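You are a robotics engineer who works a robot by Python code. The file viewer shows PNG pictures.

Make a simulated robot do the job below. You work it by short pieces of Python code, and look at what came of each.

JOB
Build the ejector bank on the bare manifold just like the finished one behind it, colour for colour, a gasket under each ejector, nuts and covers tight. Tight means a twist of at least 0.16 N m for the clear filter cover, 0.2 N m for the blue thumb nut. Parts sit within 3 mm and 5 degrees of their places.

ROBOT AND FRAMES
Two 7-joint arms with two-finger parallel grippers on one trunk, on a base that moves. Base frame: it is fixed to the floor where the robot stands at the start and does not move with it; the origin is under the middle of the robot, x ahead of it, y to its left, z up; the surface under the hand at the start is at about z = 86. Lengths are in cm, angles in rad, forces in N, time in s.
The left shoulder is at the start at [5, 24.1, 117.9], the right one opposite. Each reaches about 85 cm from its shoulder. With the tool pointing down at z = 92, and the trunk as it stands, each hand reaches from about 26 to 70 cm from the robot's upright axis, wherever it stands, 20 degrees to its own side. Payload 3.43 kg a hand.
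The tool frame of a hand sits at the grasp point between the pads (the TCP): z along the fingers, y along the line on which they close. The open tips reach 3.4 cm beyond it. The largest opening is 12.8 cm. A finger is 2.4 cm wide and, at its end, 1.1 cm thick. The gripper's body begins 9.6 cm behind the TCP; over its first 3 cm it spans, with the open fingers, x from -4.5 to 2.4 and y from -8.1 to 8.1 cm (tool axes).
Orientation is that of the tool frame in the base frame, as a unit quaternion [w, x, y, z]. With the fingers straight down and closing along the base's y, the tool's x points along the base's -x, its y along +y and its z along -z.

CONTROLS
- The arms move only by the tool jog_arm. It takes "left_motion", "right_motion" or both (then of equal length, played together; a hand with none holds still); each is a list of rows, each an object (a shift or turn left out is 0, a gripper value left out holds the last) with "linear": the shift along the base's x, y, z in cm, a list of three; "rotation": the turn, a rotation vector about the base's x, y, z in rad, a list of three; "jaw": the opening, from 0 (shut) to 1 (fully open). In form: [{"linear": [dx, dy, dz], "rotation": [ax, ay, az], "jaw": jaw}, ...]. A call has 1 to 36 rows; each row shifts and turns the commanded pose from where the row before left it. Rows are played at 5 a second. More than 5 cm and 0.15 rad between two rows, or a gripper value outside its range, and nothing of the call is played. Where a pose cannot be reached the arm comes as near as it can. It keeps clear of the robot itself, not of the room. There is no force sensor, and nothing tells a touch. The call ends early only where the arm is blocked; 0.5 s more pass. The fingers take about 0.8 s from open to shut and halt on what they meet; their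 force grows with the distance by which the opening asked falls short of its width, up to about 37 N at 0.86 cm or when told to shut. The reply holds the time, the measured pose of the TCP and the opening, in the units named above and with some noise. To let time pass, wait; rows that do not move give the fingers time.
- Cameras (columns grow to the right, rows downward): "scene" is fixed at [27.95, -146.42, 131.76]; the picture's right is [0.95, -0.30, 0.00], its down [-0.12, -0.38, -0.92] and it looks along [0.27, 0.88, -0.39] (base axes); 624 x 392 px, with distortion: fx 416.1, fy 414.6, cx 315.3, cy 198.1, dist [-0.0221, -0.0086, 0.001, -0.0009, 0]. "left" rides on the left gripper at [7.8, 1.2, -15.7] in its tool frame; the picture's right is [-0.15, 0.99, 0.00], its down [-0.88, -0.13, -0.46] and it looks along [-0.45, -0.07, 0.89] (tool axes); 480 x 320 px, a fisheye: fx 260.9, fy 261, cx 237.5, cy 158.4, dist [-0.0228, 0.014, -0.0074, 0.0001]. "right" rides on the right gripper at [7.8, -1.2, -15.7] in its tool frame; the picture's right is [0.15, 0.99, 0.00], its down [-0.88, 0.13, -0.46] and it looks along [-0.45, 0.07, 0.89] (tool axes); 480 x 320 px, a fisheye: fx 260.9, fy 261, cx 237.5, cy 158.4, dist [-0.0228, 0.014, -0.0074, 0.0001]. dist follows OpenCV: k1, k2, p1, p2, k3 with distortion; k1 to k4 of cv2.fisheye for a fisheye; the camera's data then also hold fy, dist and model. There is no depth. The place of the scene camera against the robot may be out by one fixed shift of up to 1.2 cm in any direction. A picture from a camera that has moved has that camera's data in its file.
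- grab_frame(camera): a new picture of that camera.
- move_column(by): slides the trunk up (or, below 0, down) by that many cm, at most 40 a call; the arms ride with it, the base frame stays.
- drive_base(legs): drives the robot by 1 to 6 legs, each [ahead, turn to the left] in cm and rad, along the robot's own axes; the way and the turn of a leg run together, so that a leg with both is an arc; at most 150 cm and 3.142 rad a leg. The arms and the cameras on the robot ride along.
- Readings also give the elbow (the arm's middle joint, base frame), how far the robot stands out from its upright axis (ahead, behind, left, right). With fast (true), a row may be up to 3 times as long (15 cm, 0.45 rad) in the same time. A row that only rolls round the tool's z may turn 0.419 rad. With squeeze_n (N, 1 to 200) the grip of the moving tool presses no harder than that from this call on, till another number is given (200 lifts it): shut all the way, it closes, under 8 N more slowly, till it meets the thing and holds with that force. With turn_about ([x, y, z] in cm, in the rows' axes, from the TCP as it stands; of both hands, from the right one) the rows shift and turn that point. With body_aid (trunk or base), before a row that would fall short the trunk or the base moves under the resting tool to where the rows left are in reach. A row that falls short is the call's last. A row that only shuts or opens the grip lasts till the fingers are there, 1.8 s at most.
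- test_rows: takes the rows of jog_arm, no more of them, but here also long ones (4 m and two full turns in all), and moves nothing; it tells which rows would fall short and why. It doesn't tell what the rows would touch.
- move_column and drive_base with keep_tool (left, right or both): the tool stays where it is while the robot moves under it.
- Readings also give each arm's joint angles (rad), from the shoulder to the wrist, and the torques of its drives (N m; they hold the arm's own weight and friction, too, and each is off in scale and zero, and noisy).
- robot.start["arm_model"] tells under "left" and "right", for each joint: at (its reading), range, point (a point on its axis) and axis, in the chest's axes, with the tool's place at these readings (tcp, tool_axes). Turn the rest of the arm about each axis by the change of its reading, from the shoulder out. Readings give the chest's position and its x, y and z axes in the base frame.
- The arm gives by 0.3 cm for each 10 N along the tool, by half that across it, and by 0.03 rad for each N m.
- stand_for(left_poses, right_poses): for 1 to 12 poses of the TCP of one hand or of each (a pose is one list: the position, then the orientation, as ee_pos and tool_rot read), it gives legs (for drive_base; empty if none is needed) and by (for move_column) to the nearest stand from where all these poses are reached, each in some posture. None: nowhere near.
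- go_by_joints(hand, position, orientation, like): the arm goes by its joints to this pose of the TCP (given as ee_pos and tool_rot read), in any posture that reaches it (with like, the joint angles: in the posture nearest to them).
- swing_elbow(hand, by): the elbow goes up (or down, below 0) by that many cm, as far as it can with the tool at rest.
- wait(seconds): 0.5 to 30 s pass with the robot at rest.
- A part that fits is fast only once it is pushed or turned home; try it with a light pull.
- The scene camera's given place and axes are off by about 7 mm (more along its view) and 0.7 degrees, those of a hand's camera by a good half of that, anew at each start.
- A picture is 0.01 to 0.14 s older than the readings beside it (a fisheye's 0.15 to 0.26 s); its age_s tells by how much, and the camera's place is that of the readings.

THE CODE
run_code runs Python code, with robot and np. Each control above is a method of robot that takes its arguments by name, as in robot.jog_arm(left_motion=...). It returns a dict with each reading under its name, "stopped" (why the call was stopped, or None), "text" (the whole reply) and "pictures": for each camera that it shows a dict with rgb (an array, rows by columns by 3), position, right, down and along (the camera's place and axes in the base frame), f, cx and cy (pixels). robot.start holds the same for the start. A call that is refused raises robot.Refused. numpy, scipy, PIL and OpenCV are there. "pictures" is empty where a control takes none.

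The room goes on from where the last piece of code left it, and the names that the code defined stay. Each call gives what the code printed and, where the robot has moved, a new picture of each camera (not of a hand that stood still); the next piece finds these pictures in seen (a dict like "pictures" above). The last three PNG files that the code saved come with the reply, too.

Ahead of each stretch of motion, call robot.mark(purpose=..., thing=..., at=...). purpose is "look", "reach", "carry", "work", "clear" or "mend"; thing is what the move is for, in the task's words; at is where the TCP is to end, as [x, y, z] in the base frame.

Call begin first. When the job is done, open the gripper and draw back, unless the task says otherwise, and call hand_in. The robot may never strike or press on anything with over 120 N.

Request:
begin()

```text
The code runs in /workdir/runs/start0.
clock: 0.0
left_ee_pos: [36.94, 5.16, 118.3]
left_tool_rot: [0.0, -0.001, 1.0, 0.0]
left_width: 12.79
left_joint angles: [2.089, 0.358, -1.414, 1.655, 2.101, -1.841, 1.412]
left_joint torques: [11.55, 1.07, 4.66, -2.86, 0.02, -0.01, 0.01]
left_elbow: [30.68, 33.28, 132.68]
right_ee_pos: [36.95, -34.91, 113.55]
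right_tool_rot: [-0.001, 0.0, 1.0, 0.001]
right_width: 12.81
right_joint angles: [-0.204, 2.183, 0.49, 1.895, -0.932, 1.58, -2.599]
right_joint torques: [6.58, 7.37, 4.57, -3.67, -0.04, -0.01, 0.04]
right_elbow: [10.48, -48.8, 135.62]
trunk travel left (down, up): [-35.0, 5.1]
robot x, y, heading: [-0.37, -0.01, -0.005]
stands out: [41.7, 28.0, 39.1, 56.4]
chest position: [0.04, 0.0, 117.93]
chest axes: [[1.0, 0.0, 0.0], [0.0, 1.0, 0.0], [0.0, 0.0, 1.0]]
at 0 s; pictures: scene, right, left
```

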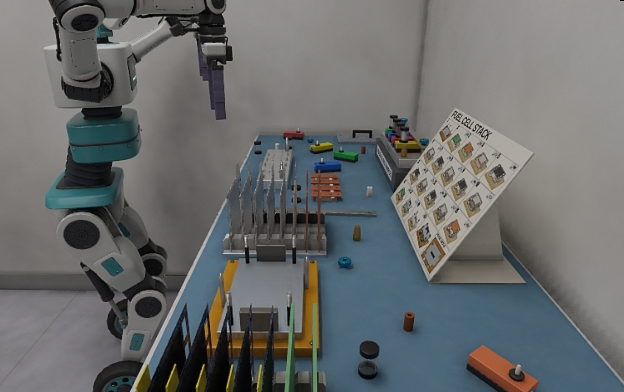

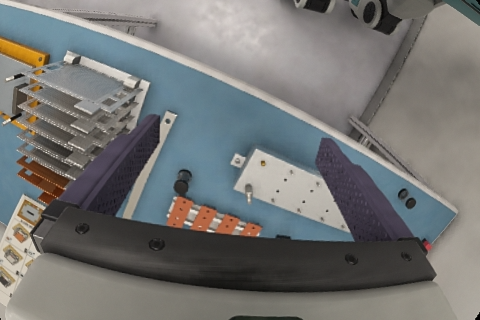

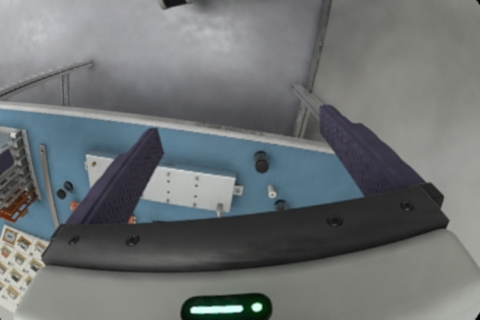

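```python
import cv2, os
from PIL import Image
print(os.getcwd())
S=robot.start
print([k for k in S.keys()])
for k,p in S['pictures'].items():
    print(k,{a:(b if a!='rgb' else b.shape) for a,b in p.items()})
print(S['arm_model'])
def save(img,name,scale=3,crop=None):
    if crop is not None:
        x0,y0,x1,y1=crop; img=img[y0:y1,x0:x1]
    im=cv2.resize(np.ascontiguousarray(img),None,fx=scale,fy=scale,interpolation=cv2.INTER_CUBIC)
    Image.fromarray(im).save(name)
save(S['pictures']['scene']['rgb'],'s.png',5,(220,100,480,270))
save(S['pictures']['left']['rgb'],'l.png',3)
save(S['pictures']['right']['rgb'],'r.png',3)
```

```text
/workdir/runs/start0
['stopped', 'text', 'clock', 'left_ee_pos', 'left_tool_rot', 'left_width', 'left_joint angles', 'left_joint torques', 'left_elbow', 'right_ee_pos', 'right_tool_rot', 'right_width', 'right_joint angles', 'right_joint torques', 'right_elbow', 'trunk travel left (down, up)', 'robot x, y, heading', 'stands out', 'chest position', 'chest axes', 'pictures', 'arm_model']
scene {'position': array([  27.95, -146.42,  131.76]), 'right': array([ 0.955 , -0.2967,  0.    ]), 'down': array([-0.1168, -0.3759, -0.9193]), 'along': array([ 0.2727,  0.8779, -0.3936]), 'f': 416.1, 'cx': 315.3, 'cy': 198.1, 'fy': 414.6, 'dist': array([-0.0221, -0.0086,  0.001 , -0.0009,  0.    ]), 'model': 'radial', 'age_s': 0.041, 'rgb': (392, 624, 3)}
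right {'position': array([ 29.36, -35.98, 129.16]), 'right': array([-1.479e-01,  9.890e-01, -3.000e-04]), 'down': array([0.8802, 0.1317, 0.4559]), 'along': array([ 0.4509,  0.0672, -0.89  ]), 'f': 260.9, 'cx': 237.5, 'cy': 158.4, 'fy': 261.0, 'dist': array([-0.0228,  0.014 , -0.0074,  0.0001]), 'model': 'fisheye', 'age_s': 0.198, 'rgb': (320, 480, 3)}
left {'position': array([ 29.13,   6.35, 134.15]), 'right': array([ 0.1446,  0.9895, -0.001 ]), 'down': array([ 0.88  , -0.1282,  0.4573]), 'along': array([ 0.4524, -0.0671, -0.8893]), 'f': 260.9, 'cx': 237.5, 'cy': 158.4, 'fy': 261.0, 'dist': array([-0.0228,  0.014 , -0.0074,  0.0001]), 'model': 'fisheye', 'age_s': 0.256, 'rgb': (320, 480, 3)}
{'left': {'at': [2.08881, 0.35779, -1.41284, 1.65475, 2.10225, -1.84132, 1.41197], 'range': [[-1.15192, 2.96706], [-0.40143, 2.56563], [-2.56563, 2.56563], [0.03491, 2.51327], [-2.86234, 2.86234], [-2.00713, 2.00713], [-3.00197, 3.00197]], 'point': [[5.0, 17.68, 0.0], [5.0, 24.12, 0.0], [12.57, 27.37, 4.31], [30.67, 33.12, 14.99], [33.81, 24.53, 18.54], [36.94, 5.13, 24.01], [36.94, 5.13, 18.51]], 'axis': [[0.0, -1.0, 0.0], [-0.4951, 0.0, 0.8688], [-0.8138, -0.3502, -0.4638], [0.5368, -0.1473, -0.8307], [-0.1536, 0.9511, -0.2679], [-0.9872, -0.1593, 0.0004], [0.0002, 0.0008, 1.0]], 'slides': [False, False, False, False, False, False, False], 'tcp': [36.93, 5.11, 0.41], 'tool_axes': [[-1.0, -0.0011, 0.0002], [-0.0011, 1.0, -0.0008], [-0.0002, -0.0008, -1.0]]}, 'right': {'at': [-0.20473, 2.18271, 0.49026, 1.8949, -0.93148, 1.57952, -2.59862], 'range': [[-1.15192, 2.96706], [-0.40143, 2.56563], [-2.56563, 2.56563], [0.03491, 2.51327], [-2.86234, 2.86234], [-2.00713, 2.00713], [-3.00197, 3.00197]], 'point': [[5.0, -17.67, 0.0], [5.0, -24.11, 0.0], [6.09, -31.73, 5.23], [10.5, -48.95, 17.83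], [19.54, -45.36, 19.11], [37.0, -34.82, 19.28], [37.0, -34.81, 13.78]], 'axis': [[0.0, -1.0, 0.0], [-0.9791, 0.0, 0.2032], [0.1168, -0.8185, 0.5625], [-0.3142, 0.5068, 0.8027], [0.8559, 0.517, 0.0086], [-0.517, 0.856, 0.0005], [-0.0003, 0.0004, -1.0]], 'slides': [False, False, False, False, False, False, False], 'tcp': [37.0, -34.81, -4.32], 'tool_axes': [[-1.0, -0.0004, 0.0003], [-0.0004, 1.0, 0.0004], [-0.0003, 0.0004, -1.0]]}}
at 0 s; pictures: s.png, l.png, r.png
```

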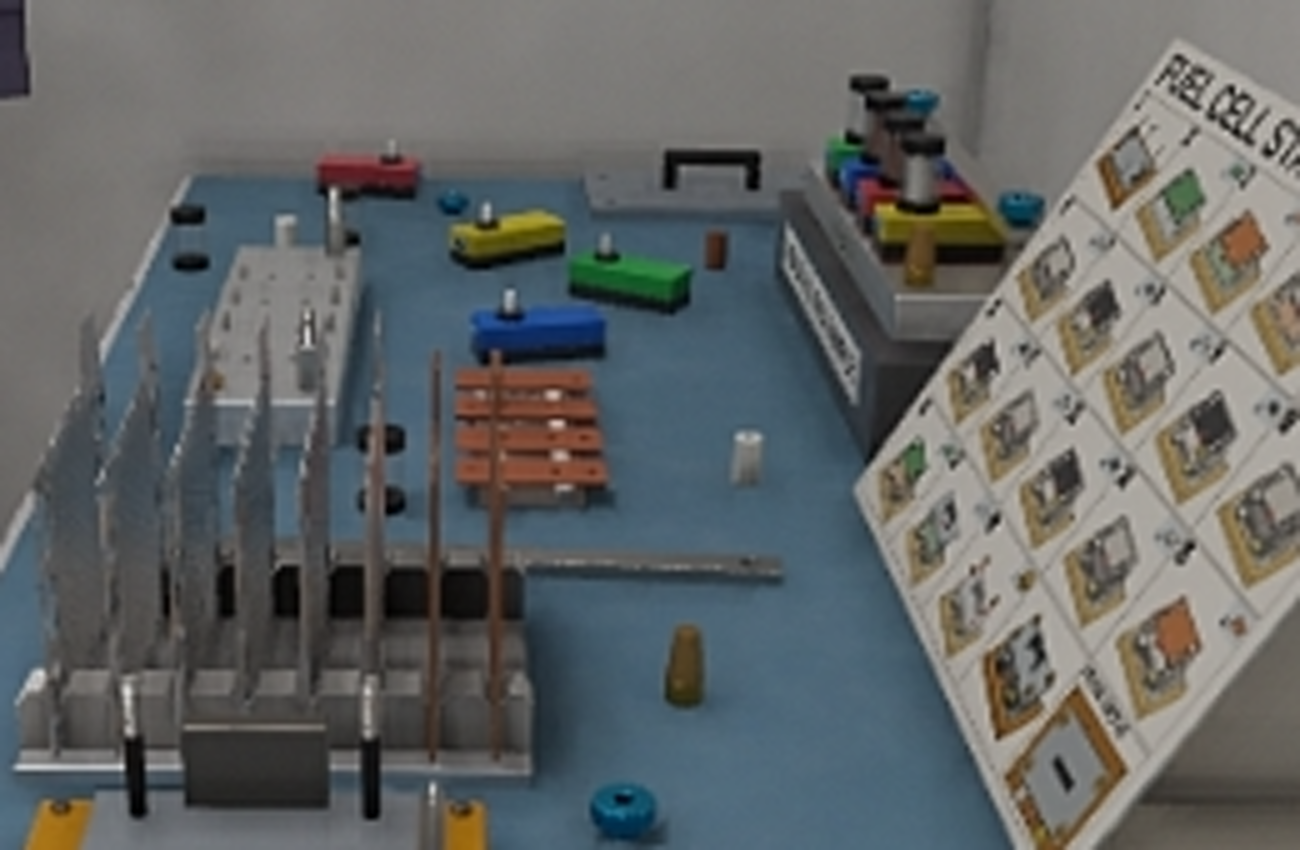

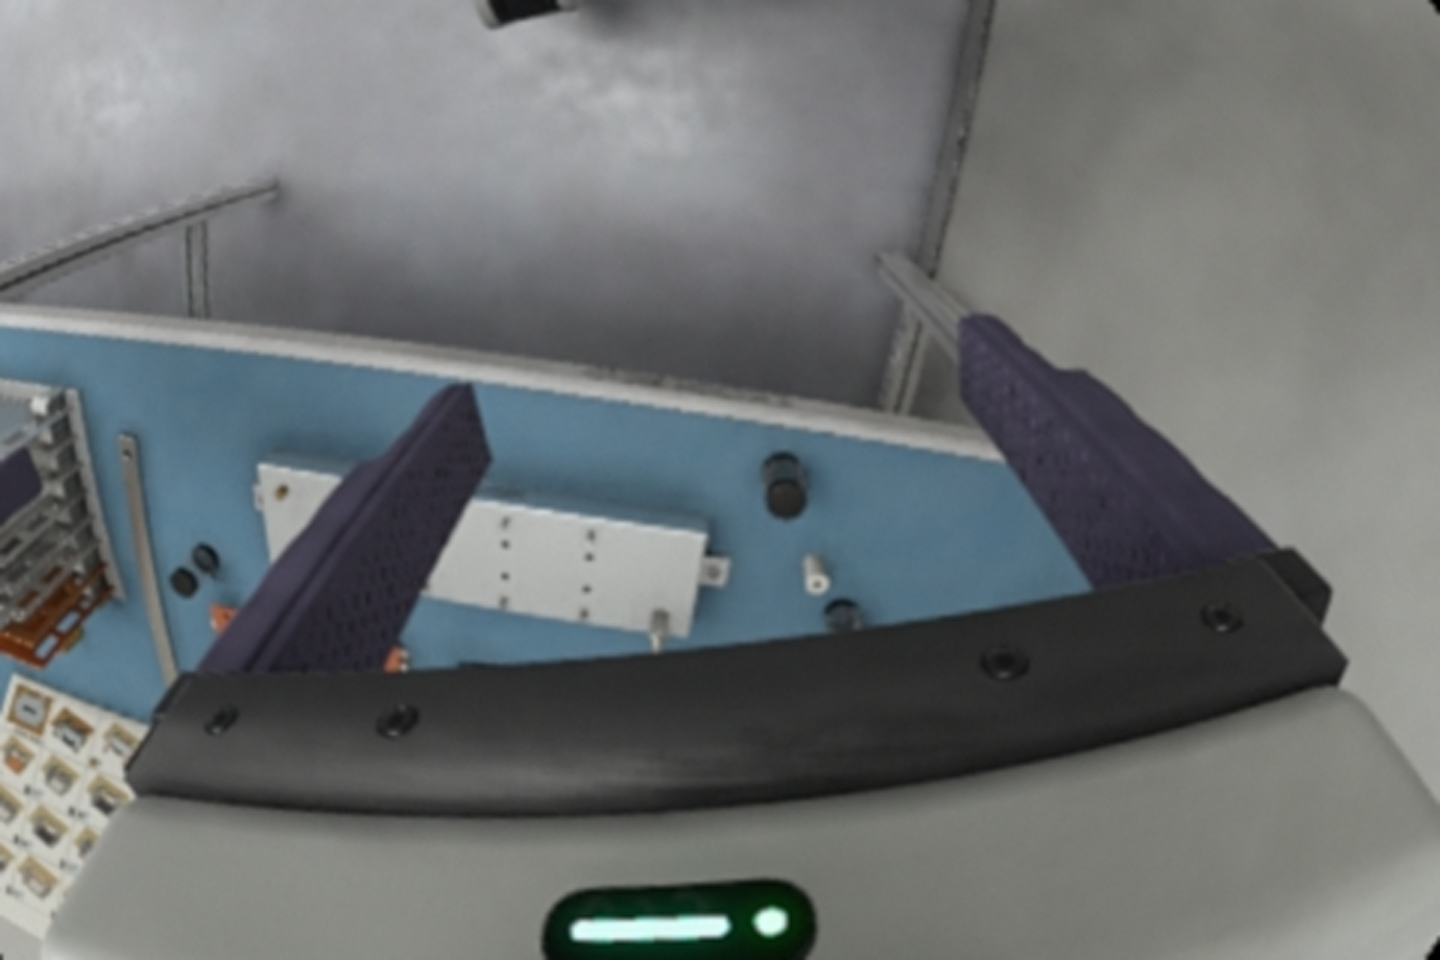

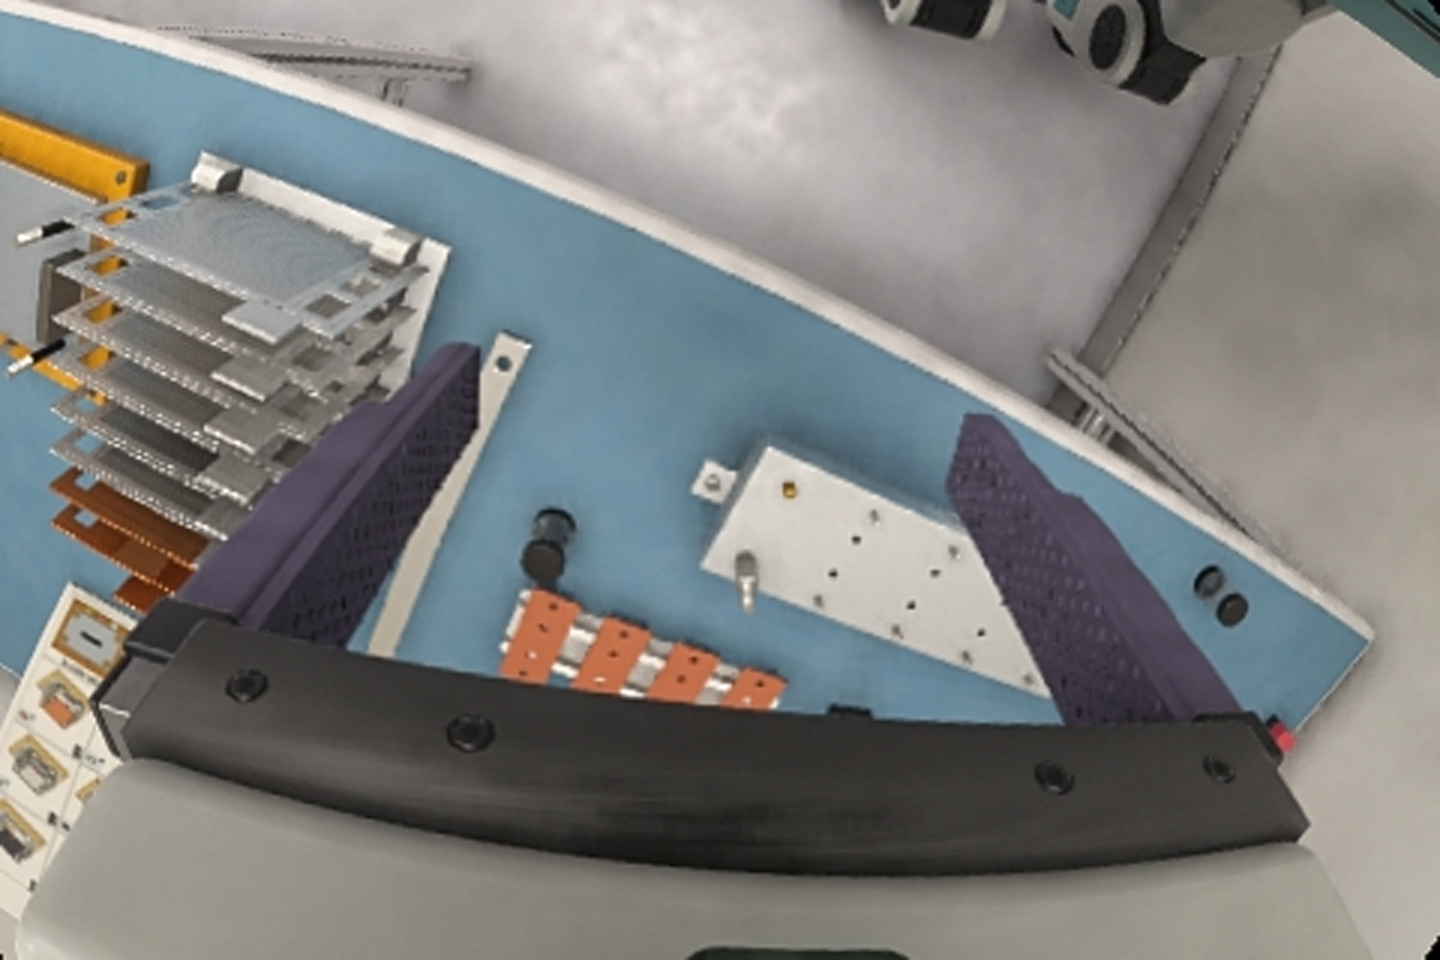

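```python
from scipy.spatial.transform import Rotation as Rot
def camR(p): return np.stack([p['right'],p['down'],p['along']],1)
def proj(p,P):
    P=np.atleast_2d(np.array(P,float)); c=(P-p['position'])@camR(p)
    if p['model']=='fisheye':
        r=np.hypot(c[:,0],c[:,1]); th=np.arctan2(r,c[:,2]); k=p['dist']
        td=th*(1+k[0]*th**2+k[1]*th**4+k[2]*th**6+k[3]*th**8)
        s=td/np.maximum(r,1e-9); x=c[:,0]*s;y=c[:,1]*s
    else:
        x0=c[:,0]/c[:,2];y0=c[:,1]/c[:,2];k1,k2,p1,p2,k3=p['dist'];r2=x0**2+y0**2
        f=1+k1*r2+k2*r2**2+k3*r2**3
        x=x0*f+2*p1*x0*y0+p2*(r2+2*x0**2); y=y0*f+p1*(r2+2*y0**2)+2*p2*x0*y0
    return np.stack([p['f']*x+p['cx'],p['fy']*y+p['cy']],1)
def ray(p,uv):
    uv=np.atleast_2d(np.array(uv,float))
    x=(uv[:,0]-p['cx'])/p['f'];y=(uv[:,1]-p['cy'])/p['fy']
    if p['model']=='fisheye':
        td=np.hypot(x,y);th=td.copy();k=p['dist']
        for _ in range(12): th=td/(1+k[0]*th**2+k[1]*th**4+k[2]*th**6+k[3]*th**8)
        s=np.sin(th)/np.maximum(td,1e-9); c=np.stack([x*s,y*s,np.cos(th)],1)
    else:
        K=np.array([[p['f'],0,p['cx']],[0,p['fy'],p['cy']],[0,0,1]])
        n=cv2.undistortPoints(uv.reshape(-1,1,2),K,np.array(p['dist'])).reshape(-1,2)
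        c=np.c_[n,np.ones(len(n))]
    d=c@camR(p).T
    return d/np.linalg.norm(d,axis=1,keepdims=True)
def onz(p,uv,z):
    d=ray(p,uv); t=(z-p['position'][2])/d[:,2]
    return p['position']+d*t[:,None]
def tri(obs):
    A=np.zeros((3,3));b=np.zeros(3)
    for p,uv in obs:
        d=ray(p,uv)[0];M=np.eye(3)-np.outer(d,d);A+=M;b+=M@p['position']
    X=np.linalg.solve(A,b)
    return X,[np.round(proj(p,X)[0]-np.array(uv),1) for p,uv in obs]
def grab(cam,n=6):
    ims=[]
    for i in range(n):
        r=robot.grab_frame(camera=cam); p=r['pictures'][cam]; ims.append(p['rgb'].astype(np.float32))
    p=dict(p); p['rgb']=np.clip(np.mean(ims,0)+0.5,0,255).astype(np.uint8); p['reply']={k:v for k,v in r.items() if k not in('pictures',)}
    return p
np.set_printoptions(precision=3,suppress=True,linewidth=150)
import time
t=time.time()
sc0=grab('scene',8); l0=grab('left',4); r0=grab('right',4)
print(time.time()-t, sc0['reply'])
save(sc0['rgb'],'s.png',10,(350,105,450,185))
save(sc0['rgb'],'s2.png',2)
save(sc0['rgb'],'s3.png',9,(240,120,385,220))
```

```text
13.402090549468994 {'stopped': None, 'text': 'taken', 'taken': ''}
at 0 s; pictures: s.png, s2.png, s3.png
```

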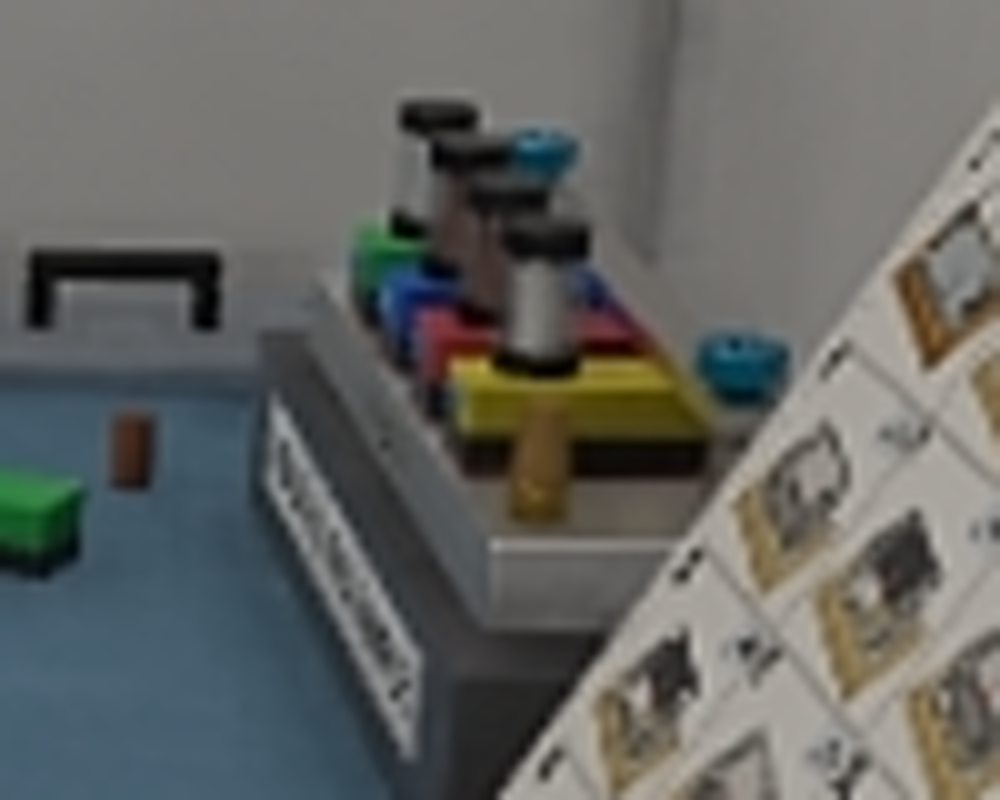

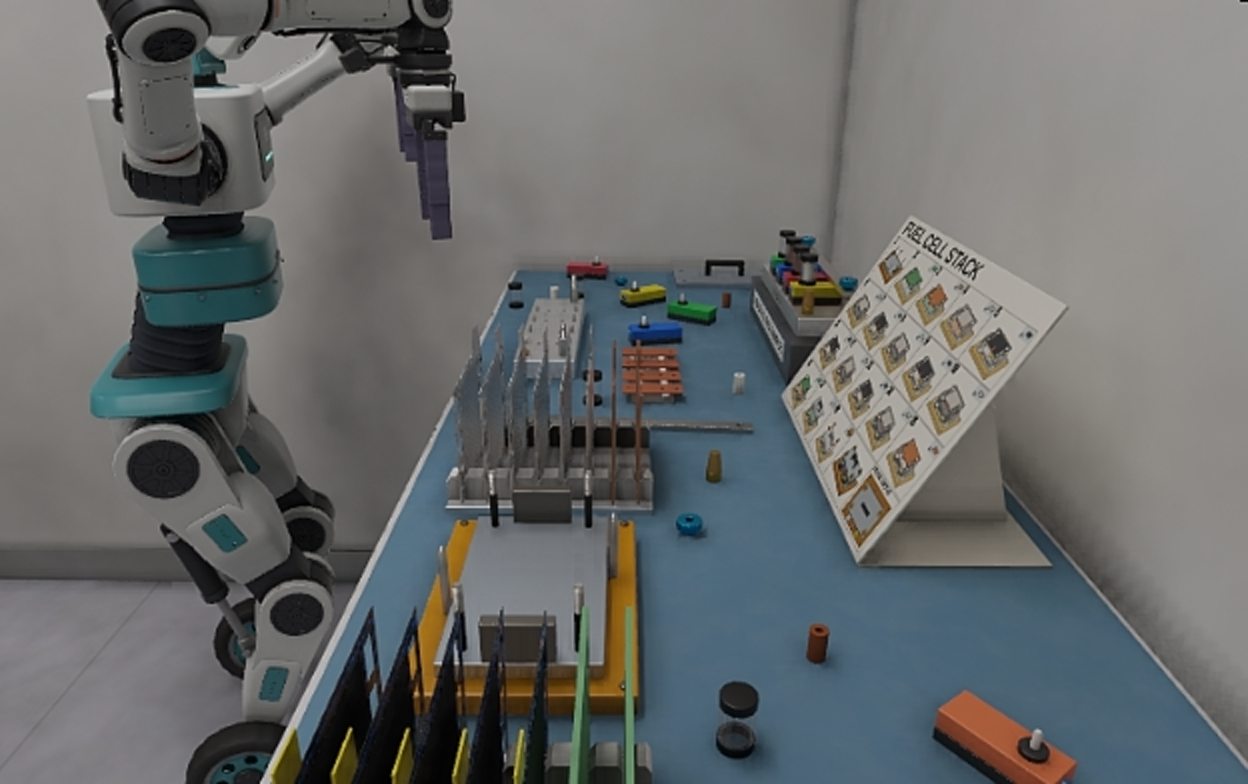

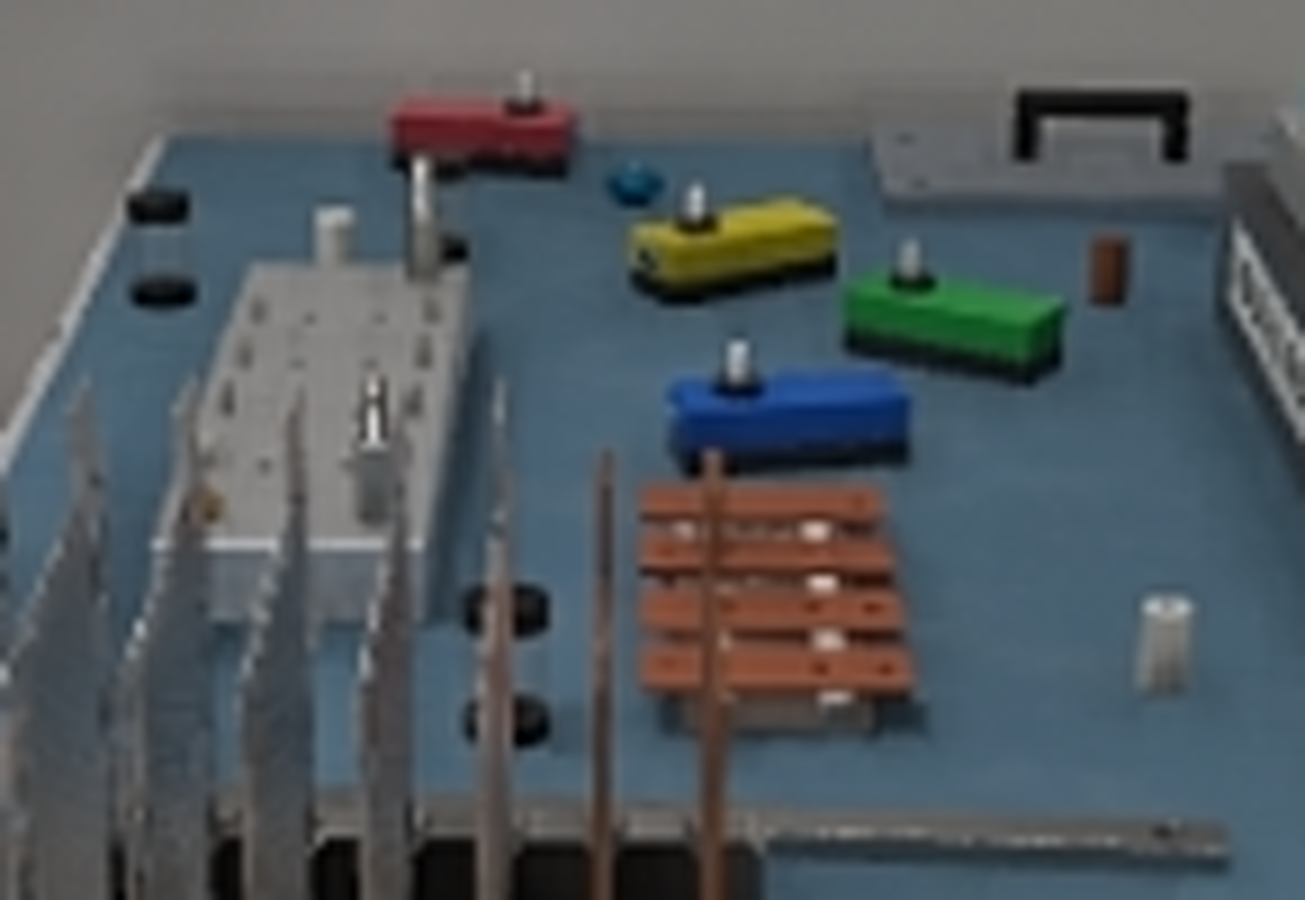

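```python
items=dict(coverA=(258,153),coverB=(296.5,200.5),coverC=(368,371),coverD=(289,148.5),white1=(277,150),white2=(369.5,196),brown1=(363,153.5),brown2=(409,329),nut1=(310.5,142),nut2=(345,265),sil=(357,239.5),barL=(265,212),barR=(376,215),red=(293,139),yellow=(321,151),green=(346,160),blue=(328,171),orange=(503,378),gask=(326,199),ped0=(376,153),ped1=(394,190),edge0=(258,135),edge1=(133,390),edge2=(622,390))
for k,v in items.items(): print(k,onz(sc0,v,86)[0].round(1))
print('tri')
print('coverB top',tri([(sc0,(296.3,187)),(r0,(543/3,561/3)),(l0,(183/3,582/3))]))
print('coverA top',tri([(sc0,(257.7,142.5)),(r0,(1233/3,608/3)),(l0,(787/3,498/3))]))
print('stud near top',tri([(sc0,(281.5,162)),(r0,(747/3,606/3))]))
print('stud far top',tri([(sc0,(286.8,138)),(l0,(658/3,648/3))]))
print('brass',tri([(sc0,(263,176)),(r0,(789/3,490/3)),(l0,(281/3,492/3))]))
print('white1',tri([(sc0,(277,143.5)),(l0,(818/3,582/3))]))
print('bar hole',tri([(r0,(503/3,362/3)),(l0,(127/3,452/3))]))
```

```text
coverA [51.9  3.2 86. ]
coverB [ 54.2 -44.4  86. ]
coverC [  48.3 -106.3   86. ]
coverD [64.5  5.5 86. ]
white1 [59.6  4.9 86. ]
white2 [ 74.8 -47.5  86. ]
brown1 [89.3 -9.1 86. ]
brown2 [  58.1 -100.2   86. ]
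nut1 [75.1 12.1 86. ]
nut2 [ 55.1 -79.2  86. ]
sil [ 61.6 -70.   86. ]
barL [ 44.5 -49.3  86. ]
barR [ 71.2 -59.5  86. ]
red [69.5 18.8 86. ]
yellow [75.3 -1.3 86. ]
green [ 80.4 -14.6  86. ]
blue [ 70.4 -23.8  86. ]
orange [  65.7 -113.2   86. ]
gask [ 62.3 -45.8  86. ]
ped0 [94.2 -9.9 86. ]
ped1 [ 83.5 -45.4  86. ]
edge0 [56.6 29.8 86. ]
edge1 [  16.6 -100.    86. ]
edge2 [  79.8 -120.1   86. ]
tri
coverB top (array([ 55.397, -42.484,  89.843]), [array([ 2.3, -2.4]), array([-0.3, -5.7]), array([0.6, 0.4])])
coverA top (array([53.775,  7.572, 89.544]), [array([ 2.6, -2. ]), array([ 0.1, -3.9]), array([-0.1, -1.8])])
stud near top (array([ 54.252, -30.219,  93.371]), [array([ 2.5, -2.1]), array([ 0.6, -5.8])])
stud far top (array([62.234, -2.337, 92.715]), [array([ 1. , -0.9]), array([-0.3, -2.3])])
brass (array([ 48.857, -28.642,  88.974]), [array([ 2.8, -2.2]), array([-0.2, -6.1]), array([ 0.5, -0.2])])
white1 (array([61.282,  9.14 , 87.89 ]), [array([ 1.7, -1.4]), array([-0.5, -4.1])])
bar hole (array([ 44.578, -45.865,  86.891]), [array([ 0.7, -3.6]), array([0.2, 2.5])])
at 0 s; pictures: none, as the robot has not moved
```

```python
U=np.array([0.955,-0.2967,0]);U/=np.linalg.norm(U);V=np.array([-U[1],U[0],0]);Z=np.array([0,0,1.])
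def B(P): P=np.array(P,float); return np.stack([P@U,P@V,P@Z],-1)
def W(b): b=np.array(b,float); return b[...,0:1]*U+b[...,1:2]*V+b[...,2:3]*Z
def draw(p,pts,scale=3,crop=None,name='d.png',lines=None,r=2):
    img=p['rgb']; x0=y0=0
    if crop is not None:
        x0,y0,x1,y1=crop; img=img[y0:y1,x0:x1]
    im=cv2.resize(np.ascontiguousarray(img),None,fx=scale,fy=scale,interpolation=cv2.INTER_CUBIC)
    f=lambda q:(int(round(((q[0]-x0)+0.5)*scale-0.5)),int(round(((q[1]-y0)+0.5)*scale-0.5)))
    if pts is not None and len(pts):
        for q in proj(p,pts): cv2.circle(im,f(q),r,(255,0,255),-1)
    for L in lines or []:
        q=proj(p,L)
        for a,b in zip(q[:-1],q[1:]): cv2.line(im,f(a),f(b),(255,255,0),1,cv2.LINE_AA)
    Image.fromarray(im).save(name)
lines=[[[x,y,z] for z in np.linspace(0,130,14)] for x,y in [(0,0),(10,0),(20,0),(30,0)]]
lines+=[[[x,0,z] for x in (0,30)] for z in (20,40,60,70,80,86,100)]
draw(sc0,[],3,(0,0,300,392),'d.png',lines)
for nm,p,uv in [('foot L tip',l0,(882/3,258/3)),('foot R tip',l0,(277/3,186/3)),('foot L tip r',r0,(1052/3,352/3)),('foot R tip r',r0,(468/3,70/3)),('wheel',r0,(1170/3,100/3)),('wheel',r0,(990/3,35/3))]:
    print(nm,B(onz(p,uv,3)[0]).round(1))
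print(B(tri([(l0,(882/3,258/3)),(r0,(1052/3,352/3))])[0]),B(tri([(l0,(277/3,186/3)),(r0,(468/3,70/3))])[0]))
for k,v in items.items(): print(k,B(onz(sc0,v,86)[0]).round(1))
for uv in [(100,330),(600,380),(950,440)]: print('edge',B(onz(l0,np.array(uv)/3,86)[0]).round(1))
for uv in [(100,25),(700,240),(1370,630)]: print('edge',B(onz(r0,np.array(uv)/3,86)[0]).round(1))
```

```text
foot L tip [46.7 47.3  3. ]
foot R tip [ 46.1 -63.2   3. ]
foot L tip r [47.8 46.7  3. ]
foot R tip r [ 48.4 -64.4   3. ]
wheel [-4.2 42.4  3. ]
wheel [6. 8. 3.]
[47.566 48.068  0.323] [ 47.949 -66.566  -3.118]
coverA [48.6 18.5 86. ]
coverB [ 64.9 -26.3  86. ]
coverC [ 77.6 -87.2  86. ]
coverD [59.9 24.4 86. ]
white1 [55.4 22.4 86. ]
white2 [ 85.5 -23.1  86. ]
brown1 [88.  17.8 86. ]
brown2 [ 85.2 -78.4  86. ]
nut1 [68.2 33.8 86. ]
nut2 [ 76.2 -59.3  86. ]
sil [ 79.6 -48.6  86. ]
barL [ 57.1 -33.8  86. ]
barR [ 85.6 -35.7  86. ]
red [60.8 38.5 86. ]
yellow [72.3 21.1 86. ]
green [81.1  9.9 86. ]
blue [74.3 -1.9 86. ]
orange [ 96.3 -88.6  86. ]
gask [ 73.1 -25.3  86. ]
ped0 [92.9 18.5 86. ]
ped1 [ 93.2 -18.6  86. ]
edge0 [45.2 45.2 86. ]
edge1 [ 45.6 -90.6  86. ]
edge2 [111.9 -91.   86. ]
edge [ 45.1 -32.5  86. ]
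edge [44.6 10.1 86. ]
edge [45.1 34.5 86. ]
edge [ 46.1 -67.1  86. ]
edge [ 45.8 -23.   86. ]
edge [45.7 50.5 86. ]
at 0 s; pictures: d.png
```

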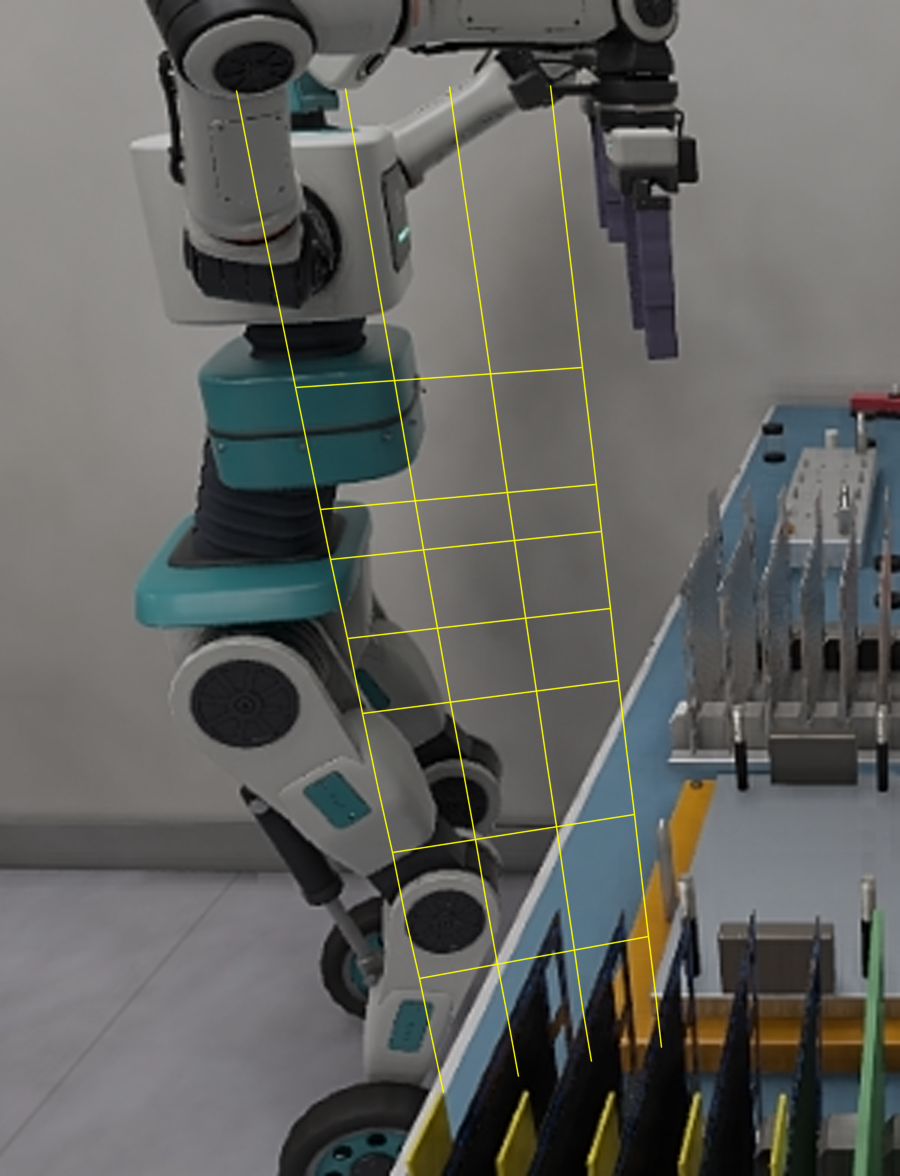

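```python
YAW0=np.arctan2(U[1],U[0])
R0=np.array([[-1,0,0],[0,1,0],[0,0,-1.]])
def Rz(a): return Rot.from_rotvec([0,0,a]).as_matrix()
def Rtool(yaw=0,pitch=0,roll=0):
    # yaw relative to the bench; pitch>0 leans the fingers ahead (away from the camera side)
    return Rz(YAW0+yaw)@Rot.from_rotvec([0,-pitch,0]).as_matrix()@Rot.from_rotvec([roll,0,0]).as_matrix()@R0
def quat(R):
    q=Rot.from_matrix(R).as_quat(); return [float(q[3]),float(q[0]),float(q[1]),float(q[2])]
def qR(q): return Rot.from_quat([q[1],q[2],q[3],q[0]]).as_matrix()
def pose(b,yaw=0,pitch=0): return [float(x) for x in W(b)]+quat(Rtool(yaw,pitch))
Lp=[pose(b) for b in [(61,40,90),(68,34,90),(88,18,90),(48.6,19,91),(58,-5,93),(60,16,95),(81,10,90)]]
Rp=[pose(b) for b in [(74,-2,90),(85.5,-23,90),(79.6,-48.6,90),(76,-59,90),(58,10,92),(54,-13,93),(65,-26,92)]]
r=robot.stand_for(left_poses=Lp,right_poses=Rp);print(r['text'])
r=robot.stand_for(left_poses=Lp,right_poses=Rp+[pose((85.2,-78.4,90)),pose((77.6,-87.2,92))]);print(r['text'])
r=robot.stand_for(left_poses=Lp,right_poses=Rp+[pose((85.2,-78.4,90),-0.65,0.35),pose((77.6,-87.2,92),-0.8,0.35)]);print(r['text'])
AM=S['arm_model']
def fk(hand,q):
    m=AM[hand]; R=np.eye(3);t=np.zeros(3); pts=[];axs=[]
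    for i in range(7):
        a=np.array(m['axis'][i]);a=a/np.linalg.norm(a);p=np.array(m['point'][i])
        pts.append(R@p+t);axs.append(R@a)
        Ri=Rot.from_rotvec(a*(q[i]-m['at'][i])).as_matrix()
        t=t+R@(p-Ri@p);R=R@Ri
    return R@np.array(m['tcp'])+t,R@np.array(m['tool_axes']).T,np.array(pts),np.array(axs)
print(fk('left',S['left_joint angles'])[:2])
print([m for m in dir(robot) if not m.startswith('_')])
```

```text
legs: None
by: None
legs: None
by: None
legs: None
by: None
(array([36.968,  5.13 ,  0.384]), array([[-1.   , -0.002,  0.001],
       [-0.002,  1.   ,  0.   ],
       [-0.001,  0.   , -1.   ]]))
['Refused', 'start']
at 0 s; pictures: scene
```

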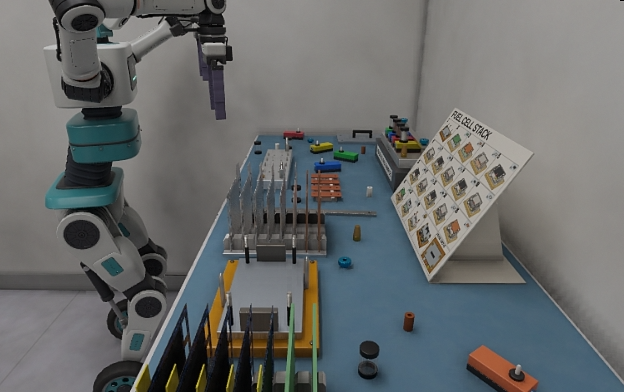

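```python
from scipy.optimize import least_squares
def ik(hand,p,R,q0,w=0.002):
    rg=np.array(AM[hand]['range']); q0=np.clip(q0,rg[:,0]+0.031,rg[:,1]-0.031)
    def f(q):
        P,Rq,_,_=fk(hand,q)
        return np.r_[P-p,20*Rot.from_matrix(Rq@R.T).as_rotvec(),w*(q-q0)]
    s=least_squares(f,q0,bounds=(rg[:,0]+0.03,rg[:,1]-0.03),max_nfev=60)
    return s.x,np.linalg.norm(s.fun[:6])
def chest_of(stand,zc=117.93):
    return W([stand[0],stand[1],zc]),Rz(YAW0+stand[2])
def tryik(hand,stand,b,yaw=0,pitch=0,q0=None,zc=117.93):
    c,Rc=chest_of(stand,zc)
    q,e=ik(hand,Rc.T@(W(b)-c),Rc.T@Rtool(yaw,pitch),np.array(S[hand+'_joint angles']) if q0 is None else q0)
    return q,e,B(Rc@fk(hand,q)[2][3]+c)
st=(24,-13,0)
for h,bs in [('left',[(61,40,90),(68,34,90),(88,18,90),(48.6,19,91),(58,-5,93),(60,16,95),(81,10,90)]),('right',[(74,-2,90),(85.5,-23,90),(79.6,-48.6,90),(76,-59,90),(58,10,92),(54,-13,93),(65,-26,92)])]:
    for b in bs:
        q,e,el=tryik(h,st,b); print(h,b,q.round(2),round(e,2),el.round(0))
for Lp_,Rp_ in [([pose((88,18,90))],[pose((76,-59,90))]),([pose((88,18,90)),pose((48.6,19,91))],[pose((76,-59,90)),pose((58,10,92))])]:
    print(robot.stand_for(left_poses=Lp_,right_poses=Rp_)['text'])
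```

```text
left (61, 40, 90) [ 1.68  1.56 -1.82  1.7   1.55 -1.43  0.14] 0.0 [ 31.  42. 118.]
left (68, 34, 90) [ 1.56  1.31 -1.7   1.6   1.57 -1.44  0.29] 0.0 [ 39.  41. 118.]
left (88, 18, 90) [ 1.48  0.4  -1.5   0.58  1.5  -1.52  0.18] 0.0 [ 58.  21. 115.]
left (48.6, 19, 91) [-0.12  1.7  -0.09  2.48  1.53 -1.35  0.91] 1.38 [ 31.  42. 122.]
left (58, -5, 93) [ 1.6   0.53 -1.64  2.12  1.56 -1.51  1.6 ] 0.0 [ 57.  25. 118.]
left (60, 16, 95) [ 1.55  1.22 -1.52  2.19  1.58 -1.6   0.97] 0.0 [ 41.  40. 118.]
left (81, 10, 90) [ 1.43  0.58 -1.47  1.23  1.45 -1.55  0.64] 0.0 [ 56.  26. 114.]
right (74, -2, 90) [-1.12  2.54  1.    2.02 -1.42  0.59 -1.84] 20.03 [ 53. -53. 128.]
right (85.5, -23, 90) [-1.12  2.54  0.85  1.65 -1.24  0.75 -2.29] 11.85 [ 53. -54. 128.]
right (79.6, -48.6, 90) [-1.12  2.54  0.54  1.25 -0.89  1.04 -2.88] 0.21 [ 53. -54. 128.]
right (76, -59, 90) [-1.12  2.24  0.65  1.28 -1.13  1.14 -2.97] 0.58 [ 48. -61. 125.]
right (58, 10, 92) [-1.12  2.54  1.12  2.29 -1.48  0.53 -1.52] 25.77 [ 53. -53. 129.]
right (54, -13, 93) [-1.12  2.54  1.12  2.34 -1.45  0.91 -1.51] 8.29 [ 53. -53. 129.]
right (65, -26, 92) [-1.12  2.54  0.97  2.   -1.36  1.07 -1.9 ] 1.62 [ 53. -53. 128.]
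legs: [[0.0, -0.785], [31.82, 0.0], [0.0, 0.262]]
by: 0.0
legs: None
by: None
at 0 s; pictures: scene
```

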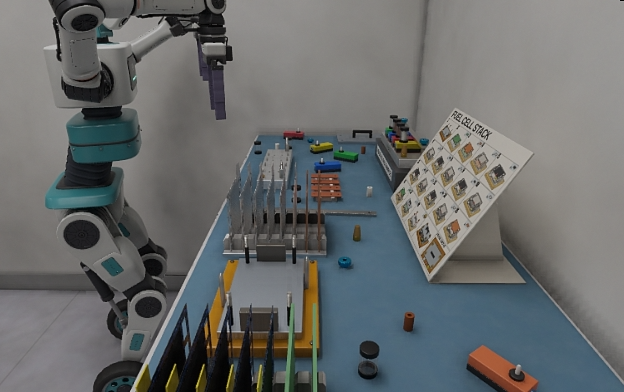

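```python
QL=np.array([1.56,0.9,-1.6,1.6,1.57,-1.5,0.5])
P_,R_,pts,_=fk('left',QL);print(P_,pts[3],R_.round(2))
import itertools
for s in itertools.product([1,-1],repeat=4):
    q=QL*np.array([1,1,s[0],1,s[1],s[2],s[3]]);P2,R2,pts2,_=fk('right',q)
    if np.linalg.norm(P2-P_*[1,-1,1])<2: print(s,P2,R2.round(2))
```

```text
[ 50.536  28.732 -25.008] [25.834 47.153 -0.284] [[-0.98  0.2   0.02]
 [ 0.2   0.98 -0.03]
 [-0.03 -0.02 -1.  ]]
(1, 1, 1, 1) [ 50.545 -28.751 -24.988] [[-0.98 -0.2   0.02]
 [-0.2   0.98  0.03]
 [-0.03  0.02 -1.  ]]
(1, 1, 1, -1) [ 50.547 -28.742 -24.988] [[-0.36 -0.93  0.02]
 [-0.93  0.36  0.03]
 [-0.03 -0.01 -1.  ]]
(1, -1, -1, 1) [ 50.518 -28.701 -24.998] [[ 0.98  0.2   0.02]
 [ 0.2  -0.98  0.03]
 [ 0.03 -0.02 -1.  ]]
(1, -1, -1, -1) [ 50.516 -28.709 -24.998] [[ 0.36  0.93  0.02]
 [ 0.93 -0.36  0.03]
 [ 0.03  0.01 -1.  ]]
at 0 s; pictures: none, as the robot has not moved
```

```python
QL0=np.array([1.56,0.9,-1.6,1.6,1.57,-1.5,0.5]); QR0=np.array([1.56,0.9,-1.6,1.6,-1.57,1.5,-2.3])
st=(24.5,-14.5,0.16)
T=[('left','red',(61,43,89),3.0,0),('left','nut1',(69,38,89.5),0,0),('left','brown1',(88.5,22,90),0.2,0.3),('left','coverA',(49,23,91),0,0),('left','st1',(58,-5.5,93),0,0),('left','stud2',(60,16,95),0,0),('left','green',(81.5,13.5,90),-0.4,0),('left','yellow',(72.5,25,90),0.4,0),('left','gask4',(73,-9,90),0,0),
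('right','blue',(74.5,1.5,90),0,0),('right','white2',(86,-21,90),0.2,0),('right','sil',(80,-47,90),0,0),('right','nut2',(76.5,-58,90),0,0),('right','st4',(58,9.5,92),0,0),('right','st3',(58,4.5,92),0,0),('right','st2',(55.5,-0.5,96),0,0),('right','brass',(55,-13,93),0,0),('right','brown2',(85.5,-77.5,90),-0.65,0.4),('right','coverC',(78,-86.5,92),-0.8,0.4),('right','bar',(71,-33,89),0,0)]
for h,n,b,y,pt in T:
    q,e,el=tryik(h,st,b,y,pt,QL0 if h=='left' else QR0); print(h,n,b,q.round(2),round(e,2),el.round(0))
# base path by two arcs
def arcs(legs,x=0,y=0,h=0,n=20):
    out=[]
    for a,t in legs:
        for i in range(n):
            x+=a/n*np.cos(h+t/n/2);y+=a/n*np.sin(h+t/n/2);h+=t/n;out.append((x,y,h))
    return np.array(out)
goal=W([st[0],st[1],0]);gh=YAW0+st[2];print(goal,gh)
def f(z):
    e=arcs([(z[0],z[1]),(z[2],z[3])])[-1];return [e[0]-goal[0],e[1]-goal[1],30*(e[2]-gh),0.2*(z[0]-3)]
s=least_squares(f,[5,-1.2,25,1]);print(s.x,s.fun)
```

```text
left red (61, 43, 89) [ 2.1   1.17 -2.49  1.43  1.84 -1.19  2.95] 0.0 [ 33.  40. 123.]
left nut1 (69, 38, 89.5) [ 1.5   1.02 -1.62  1.25  1.57 -1.45  0.07] 0.0 [ 39.  38. 117.]
left brown1 (88.5, 22, 90) [ 1.49  0.44 -1.61  0.84  1.43 -1.2   0.48] 0.0 [ 52.  26. 116.]
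left coverA (49, 23, 91) [ 1.51  1.49 -1.65  2.36  1.47 -1.48  0.72] 0.0 [ 25.  41. 118.]
left st1 (58, -5.5, 93) [ 1.55  0.38 -1.59  2.01  1.54 -1.56  1.48] 0.0 [ 53.  24. 117.]
left stud2 (60, 16, 95) [ 1.61  1.01 -1.6   2.06  1.59 -1.57  0.88] 0.0 [ 39.  38. 119.]
left green (81.5, 13.5, 90) [ 1.49  0.36 -1.57  0.94  1.53 -1.51  0.02] 0.0 [ 53.  24. 116.]
left yellow (72.5, 25, 90) [ 1.52  0.83 -1.62  1.39  1.55 -1.47  0.8 ] 0.0 [ 44.  35. 117.]
left gask4 (73, -9, 90) [ 1.5   0.09 -1.62  1.28  1.52 -1.5   1.04] 0.0 [ 56.  16. 116.]
right blue (74.5, 1.5, 90) [ 1.5  -0.16 -1.62  0.88 -1.6   1.5  -1.94] 0.0 [ 62. -26. 116.]
right white2 (86, -21, 90) [ 1.48  0.35 -1.55  1.   -1.64  1.52 -2.53] 0.0 [ 64. -41. 115.]
right sil (80, -47, 90) [ 1.52  1.08 -1.63  1.47 -1.59  1.46 -2.59] 0.0 [ 54. -61. 117.]
right nut2 (76.5, -58, 90) [ 1.51  1.32 -1.63  1.47 -1.57  1.45 -2.83] 0.0 [ 48. -65. 117.]
right st4 (58, 9.5, 92) [ 1.53 -0.35 -1.61  1.16 -1.59  1.53 -1.46] 0.0 [ 59. -21. 117.]
right st3 (58, 4.5, 92) [ 1.59 -0.18 -1.67  1.42 -1.54  1.48 -1.38] 0.0 [ 62. -25. 118.]
right st2 (55.5, -0.5, 96) [ 1.66 -0.04 -1.6   1.7  -1.48  1.53 -1.25] 0.0 [ 63. -30. 121.]
right brass (55, -13, 93) [ 1.49  0.36 -1.55  2.14 -1.64  1.61 -1.2 ] 0.0 [ 64. -42. 116.]
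right brown2 (85.5, -77.5, 90) [ 1.5   1.24 -1.71  0.88 -1.65  1.04 -2.63] 0.0 [ 50. -64. 117.]
right coverC (78, -86.5, 92) [ 1.57  1.4  -1.76  0.84 -1.62  1.07 -2.7 ] 0.0 [ 45. -66. 118.]
right bar (71, -33, 89) [ 1.49  0.98 -1.65  1.92 -1.66  1.45 -2.03] 0.0 [ 56. -59. 116.]
[ 19.095 -21.116   0.   ] -0.14122650499530162
[ 3.    -1.543 27.996  1.402] [ 0. -0. -0.  0.]
at 0 s; pictures: none, as the robot has not moved
```

```python
print('plate tab',tri([(sc0,(237,164)),(r0,(262/3,325/3))]))
def f(z):
    e=arcs([(4,z[0]),(z[1],0),(4,z[2])])[-1];return [e[0]-goal[0],e[1]-goal[1],30*(e[2]-gh)]
s=least_squares(f,[-0.9,21,0.8]);print(s.x,s.fun)
robot.mark(purpose='reach',thing='the bench with the bare manifold and its parts',at=[56.4,-21.2,118.3])
r=robot.drive_base(legs=[[4,float(s.x[0])],[float(s.x[1]),0],[4,float(s.x[2])]])
print(r['text'])
last=r
```

```text
plate tab (array([ 38.542, -53.241, 101.302]), [array([ 2.9, -1.3]), array([ 0.7, -5.9])])
[-0.952 21.278  0.811] [-0.  0. -0.]
clock: 6.5
left_ee_pos: [56.66, -20.23, 118.19]
left_tool_rot: [0.0, 0.058, 0.998, -0.001]
left_width: 12.79
left_joint angles: [2.087, 0.356, -1.412, 1.655, 2.101, -1.841, 1.414]
left_joint torques: [11.49, 0.65, 4.64, -2.87, 0.02, -0.02, 0.01]
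left_elbow: [53.76, 8.49, 133.12]
right_ee_pos: [52.12, -59.85, 113.62]
right_tool_rot: [0.0, 0.057, 0.998, 0.0]
right_width: 12.81
right_joint angles: [-0.206, 2.183, 0.49, 1.895, -0.932, 1.58, -2.599]
right_joint torques: [7.06, 6.65, 4.35, -3.29, -0.14, 0.01, 0.04]
right_elbow: [24.0, -70.59, 135.97]
trunk travel left (down, up): [-35.0, 5.1]
robot x, y, heading: [19.4, -20.81, -0.116]
stands out: [41.7, 28.0, 39.1, 56.4]
chest position: [19.41, -20.95, 117.76]
chest axes: [[0.9932, -0.1161, 0.0], [0.1161, 0.9932, -0.0002], [0.0, 0.0002, 1.0]]
at 6 s; pictures: scene, right, left
```

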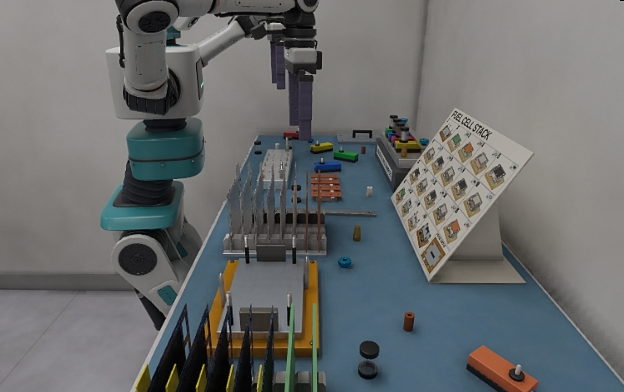

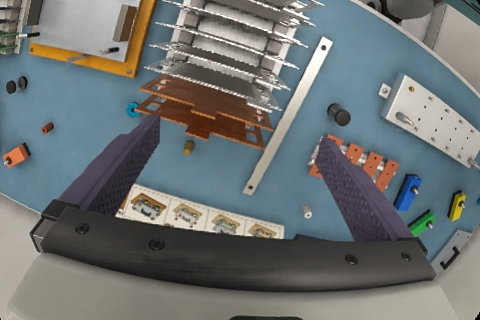

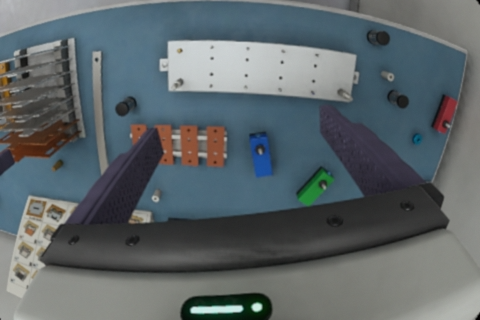

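```python
l1=grab('left',6); r1=grab('right',6); sc1=grab('scene',3)
print({k:(v if k not in('rgb','reply') else None) for k,v in l1.items()})
save(l1['rgb'],'l.png',4,(100,10,480,220))
save(r1['rgb'],'r.png',5,(230,20,480,280))
save(r1['rgb'],'r2.png',5,(0,20,260,240))
```

```text
{'position': array([ 49.19, -18.04, 134.01]), 'right': array([ 0.259,  0.966, -0.001]), 'down': array([ 0.86 , -0.23 ,  0.456]), 'along': array([ 0.44 , -0.119, -0.89 ]), 'f': 260.9, 'cx': 237.5, 'cy': 158.4, 'fy': 261.0, 'dist': array([-0.023,  0.014, -0.007,  0.   ]), 'model': 'fisheye', 'age_s': 0.256, 'rgb': None, 'reply': None}
at 6 s; pictures: l.png, r.png, r2.png
```

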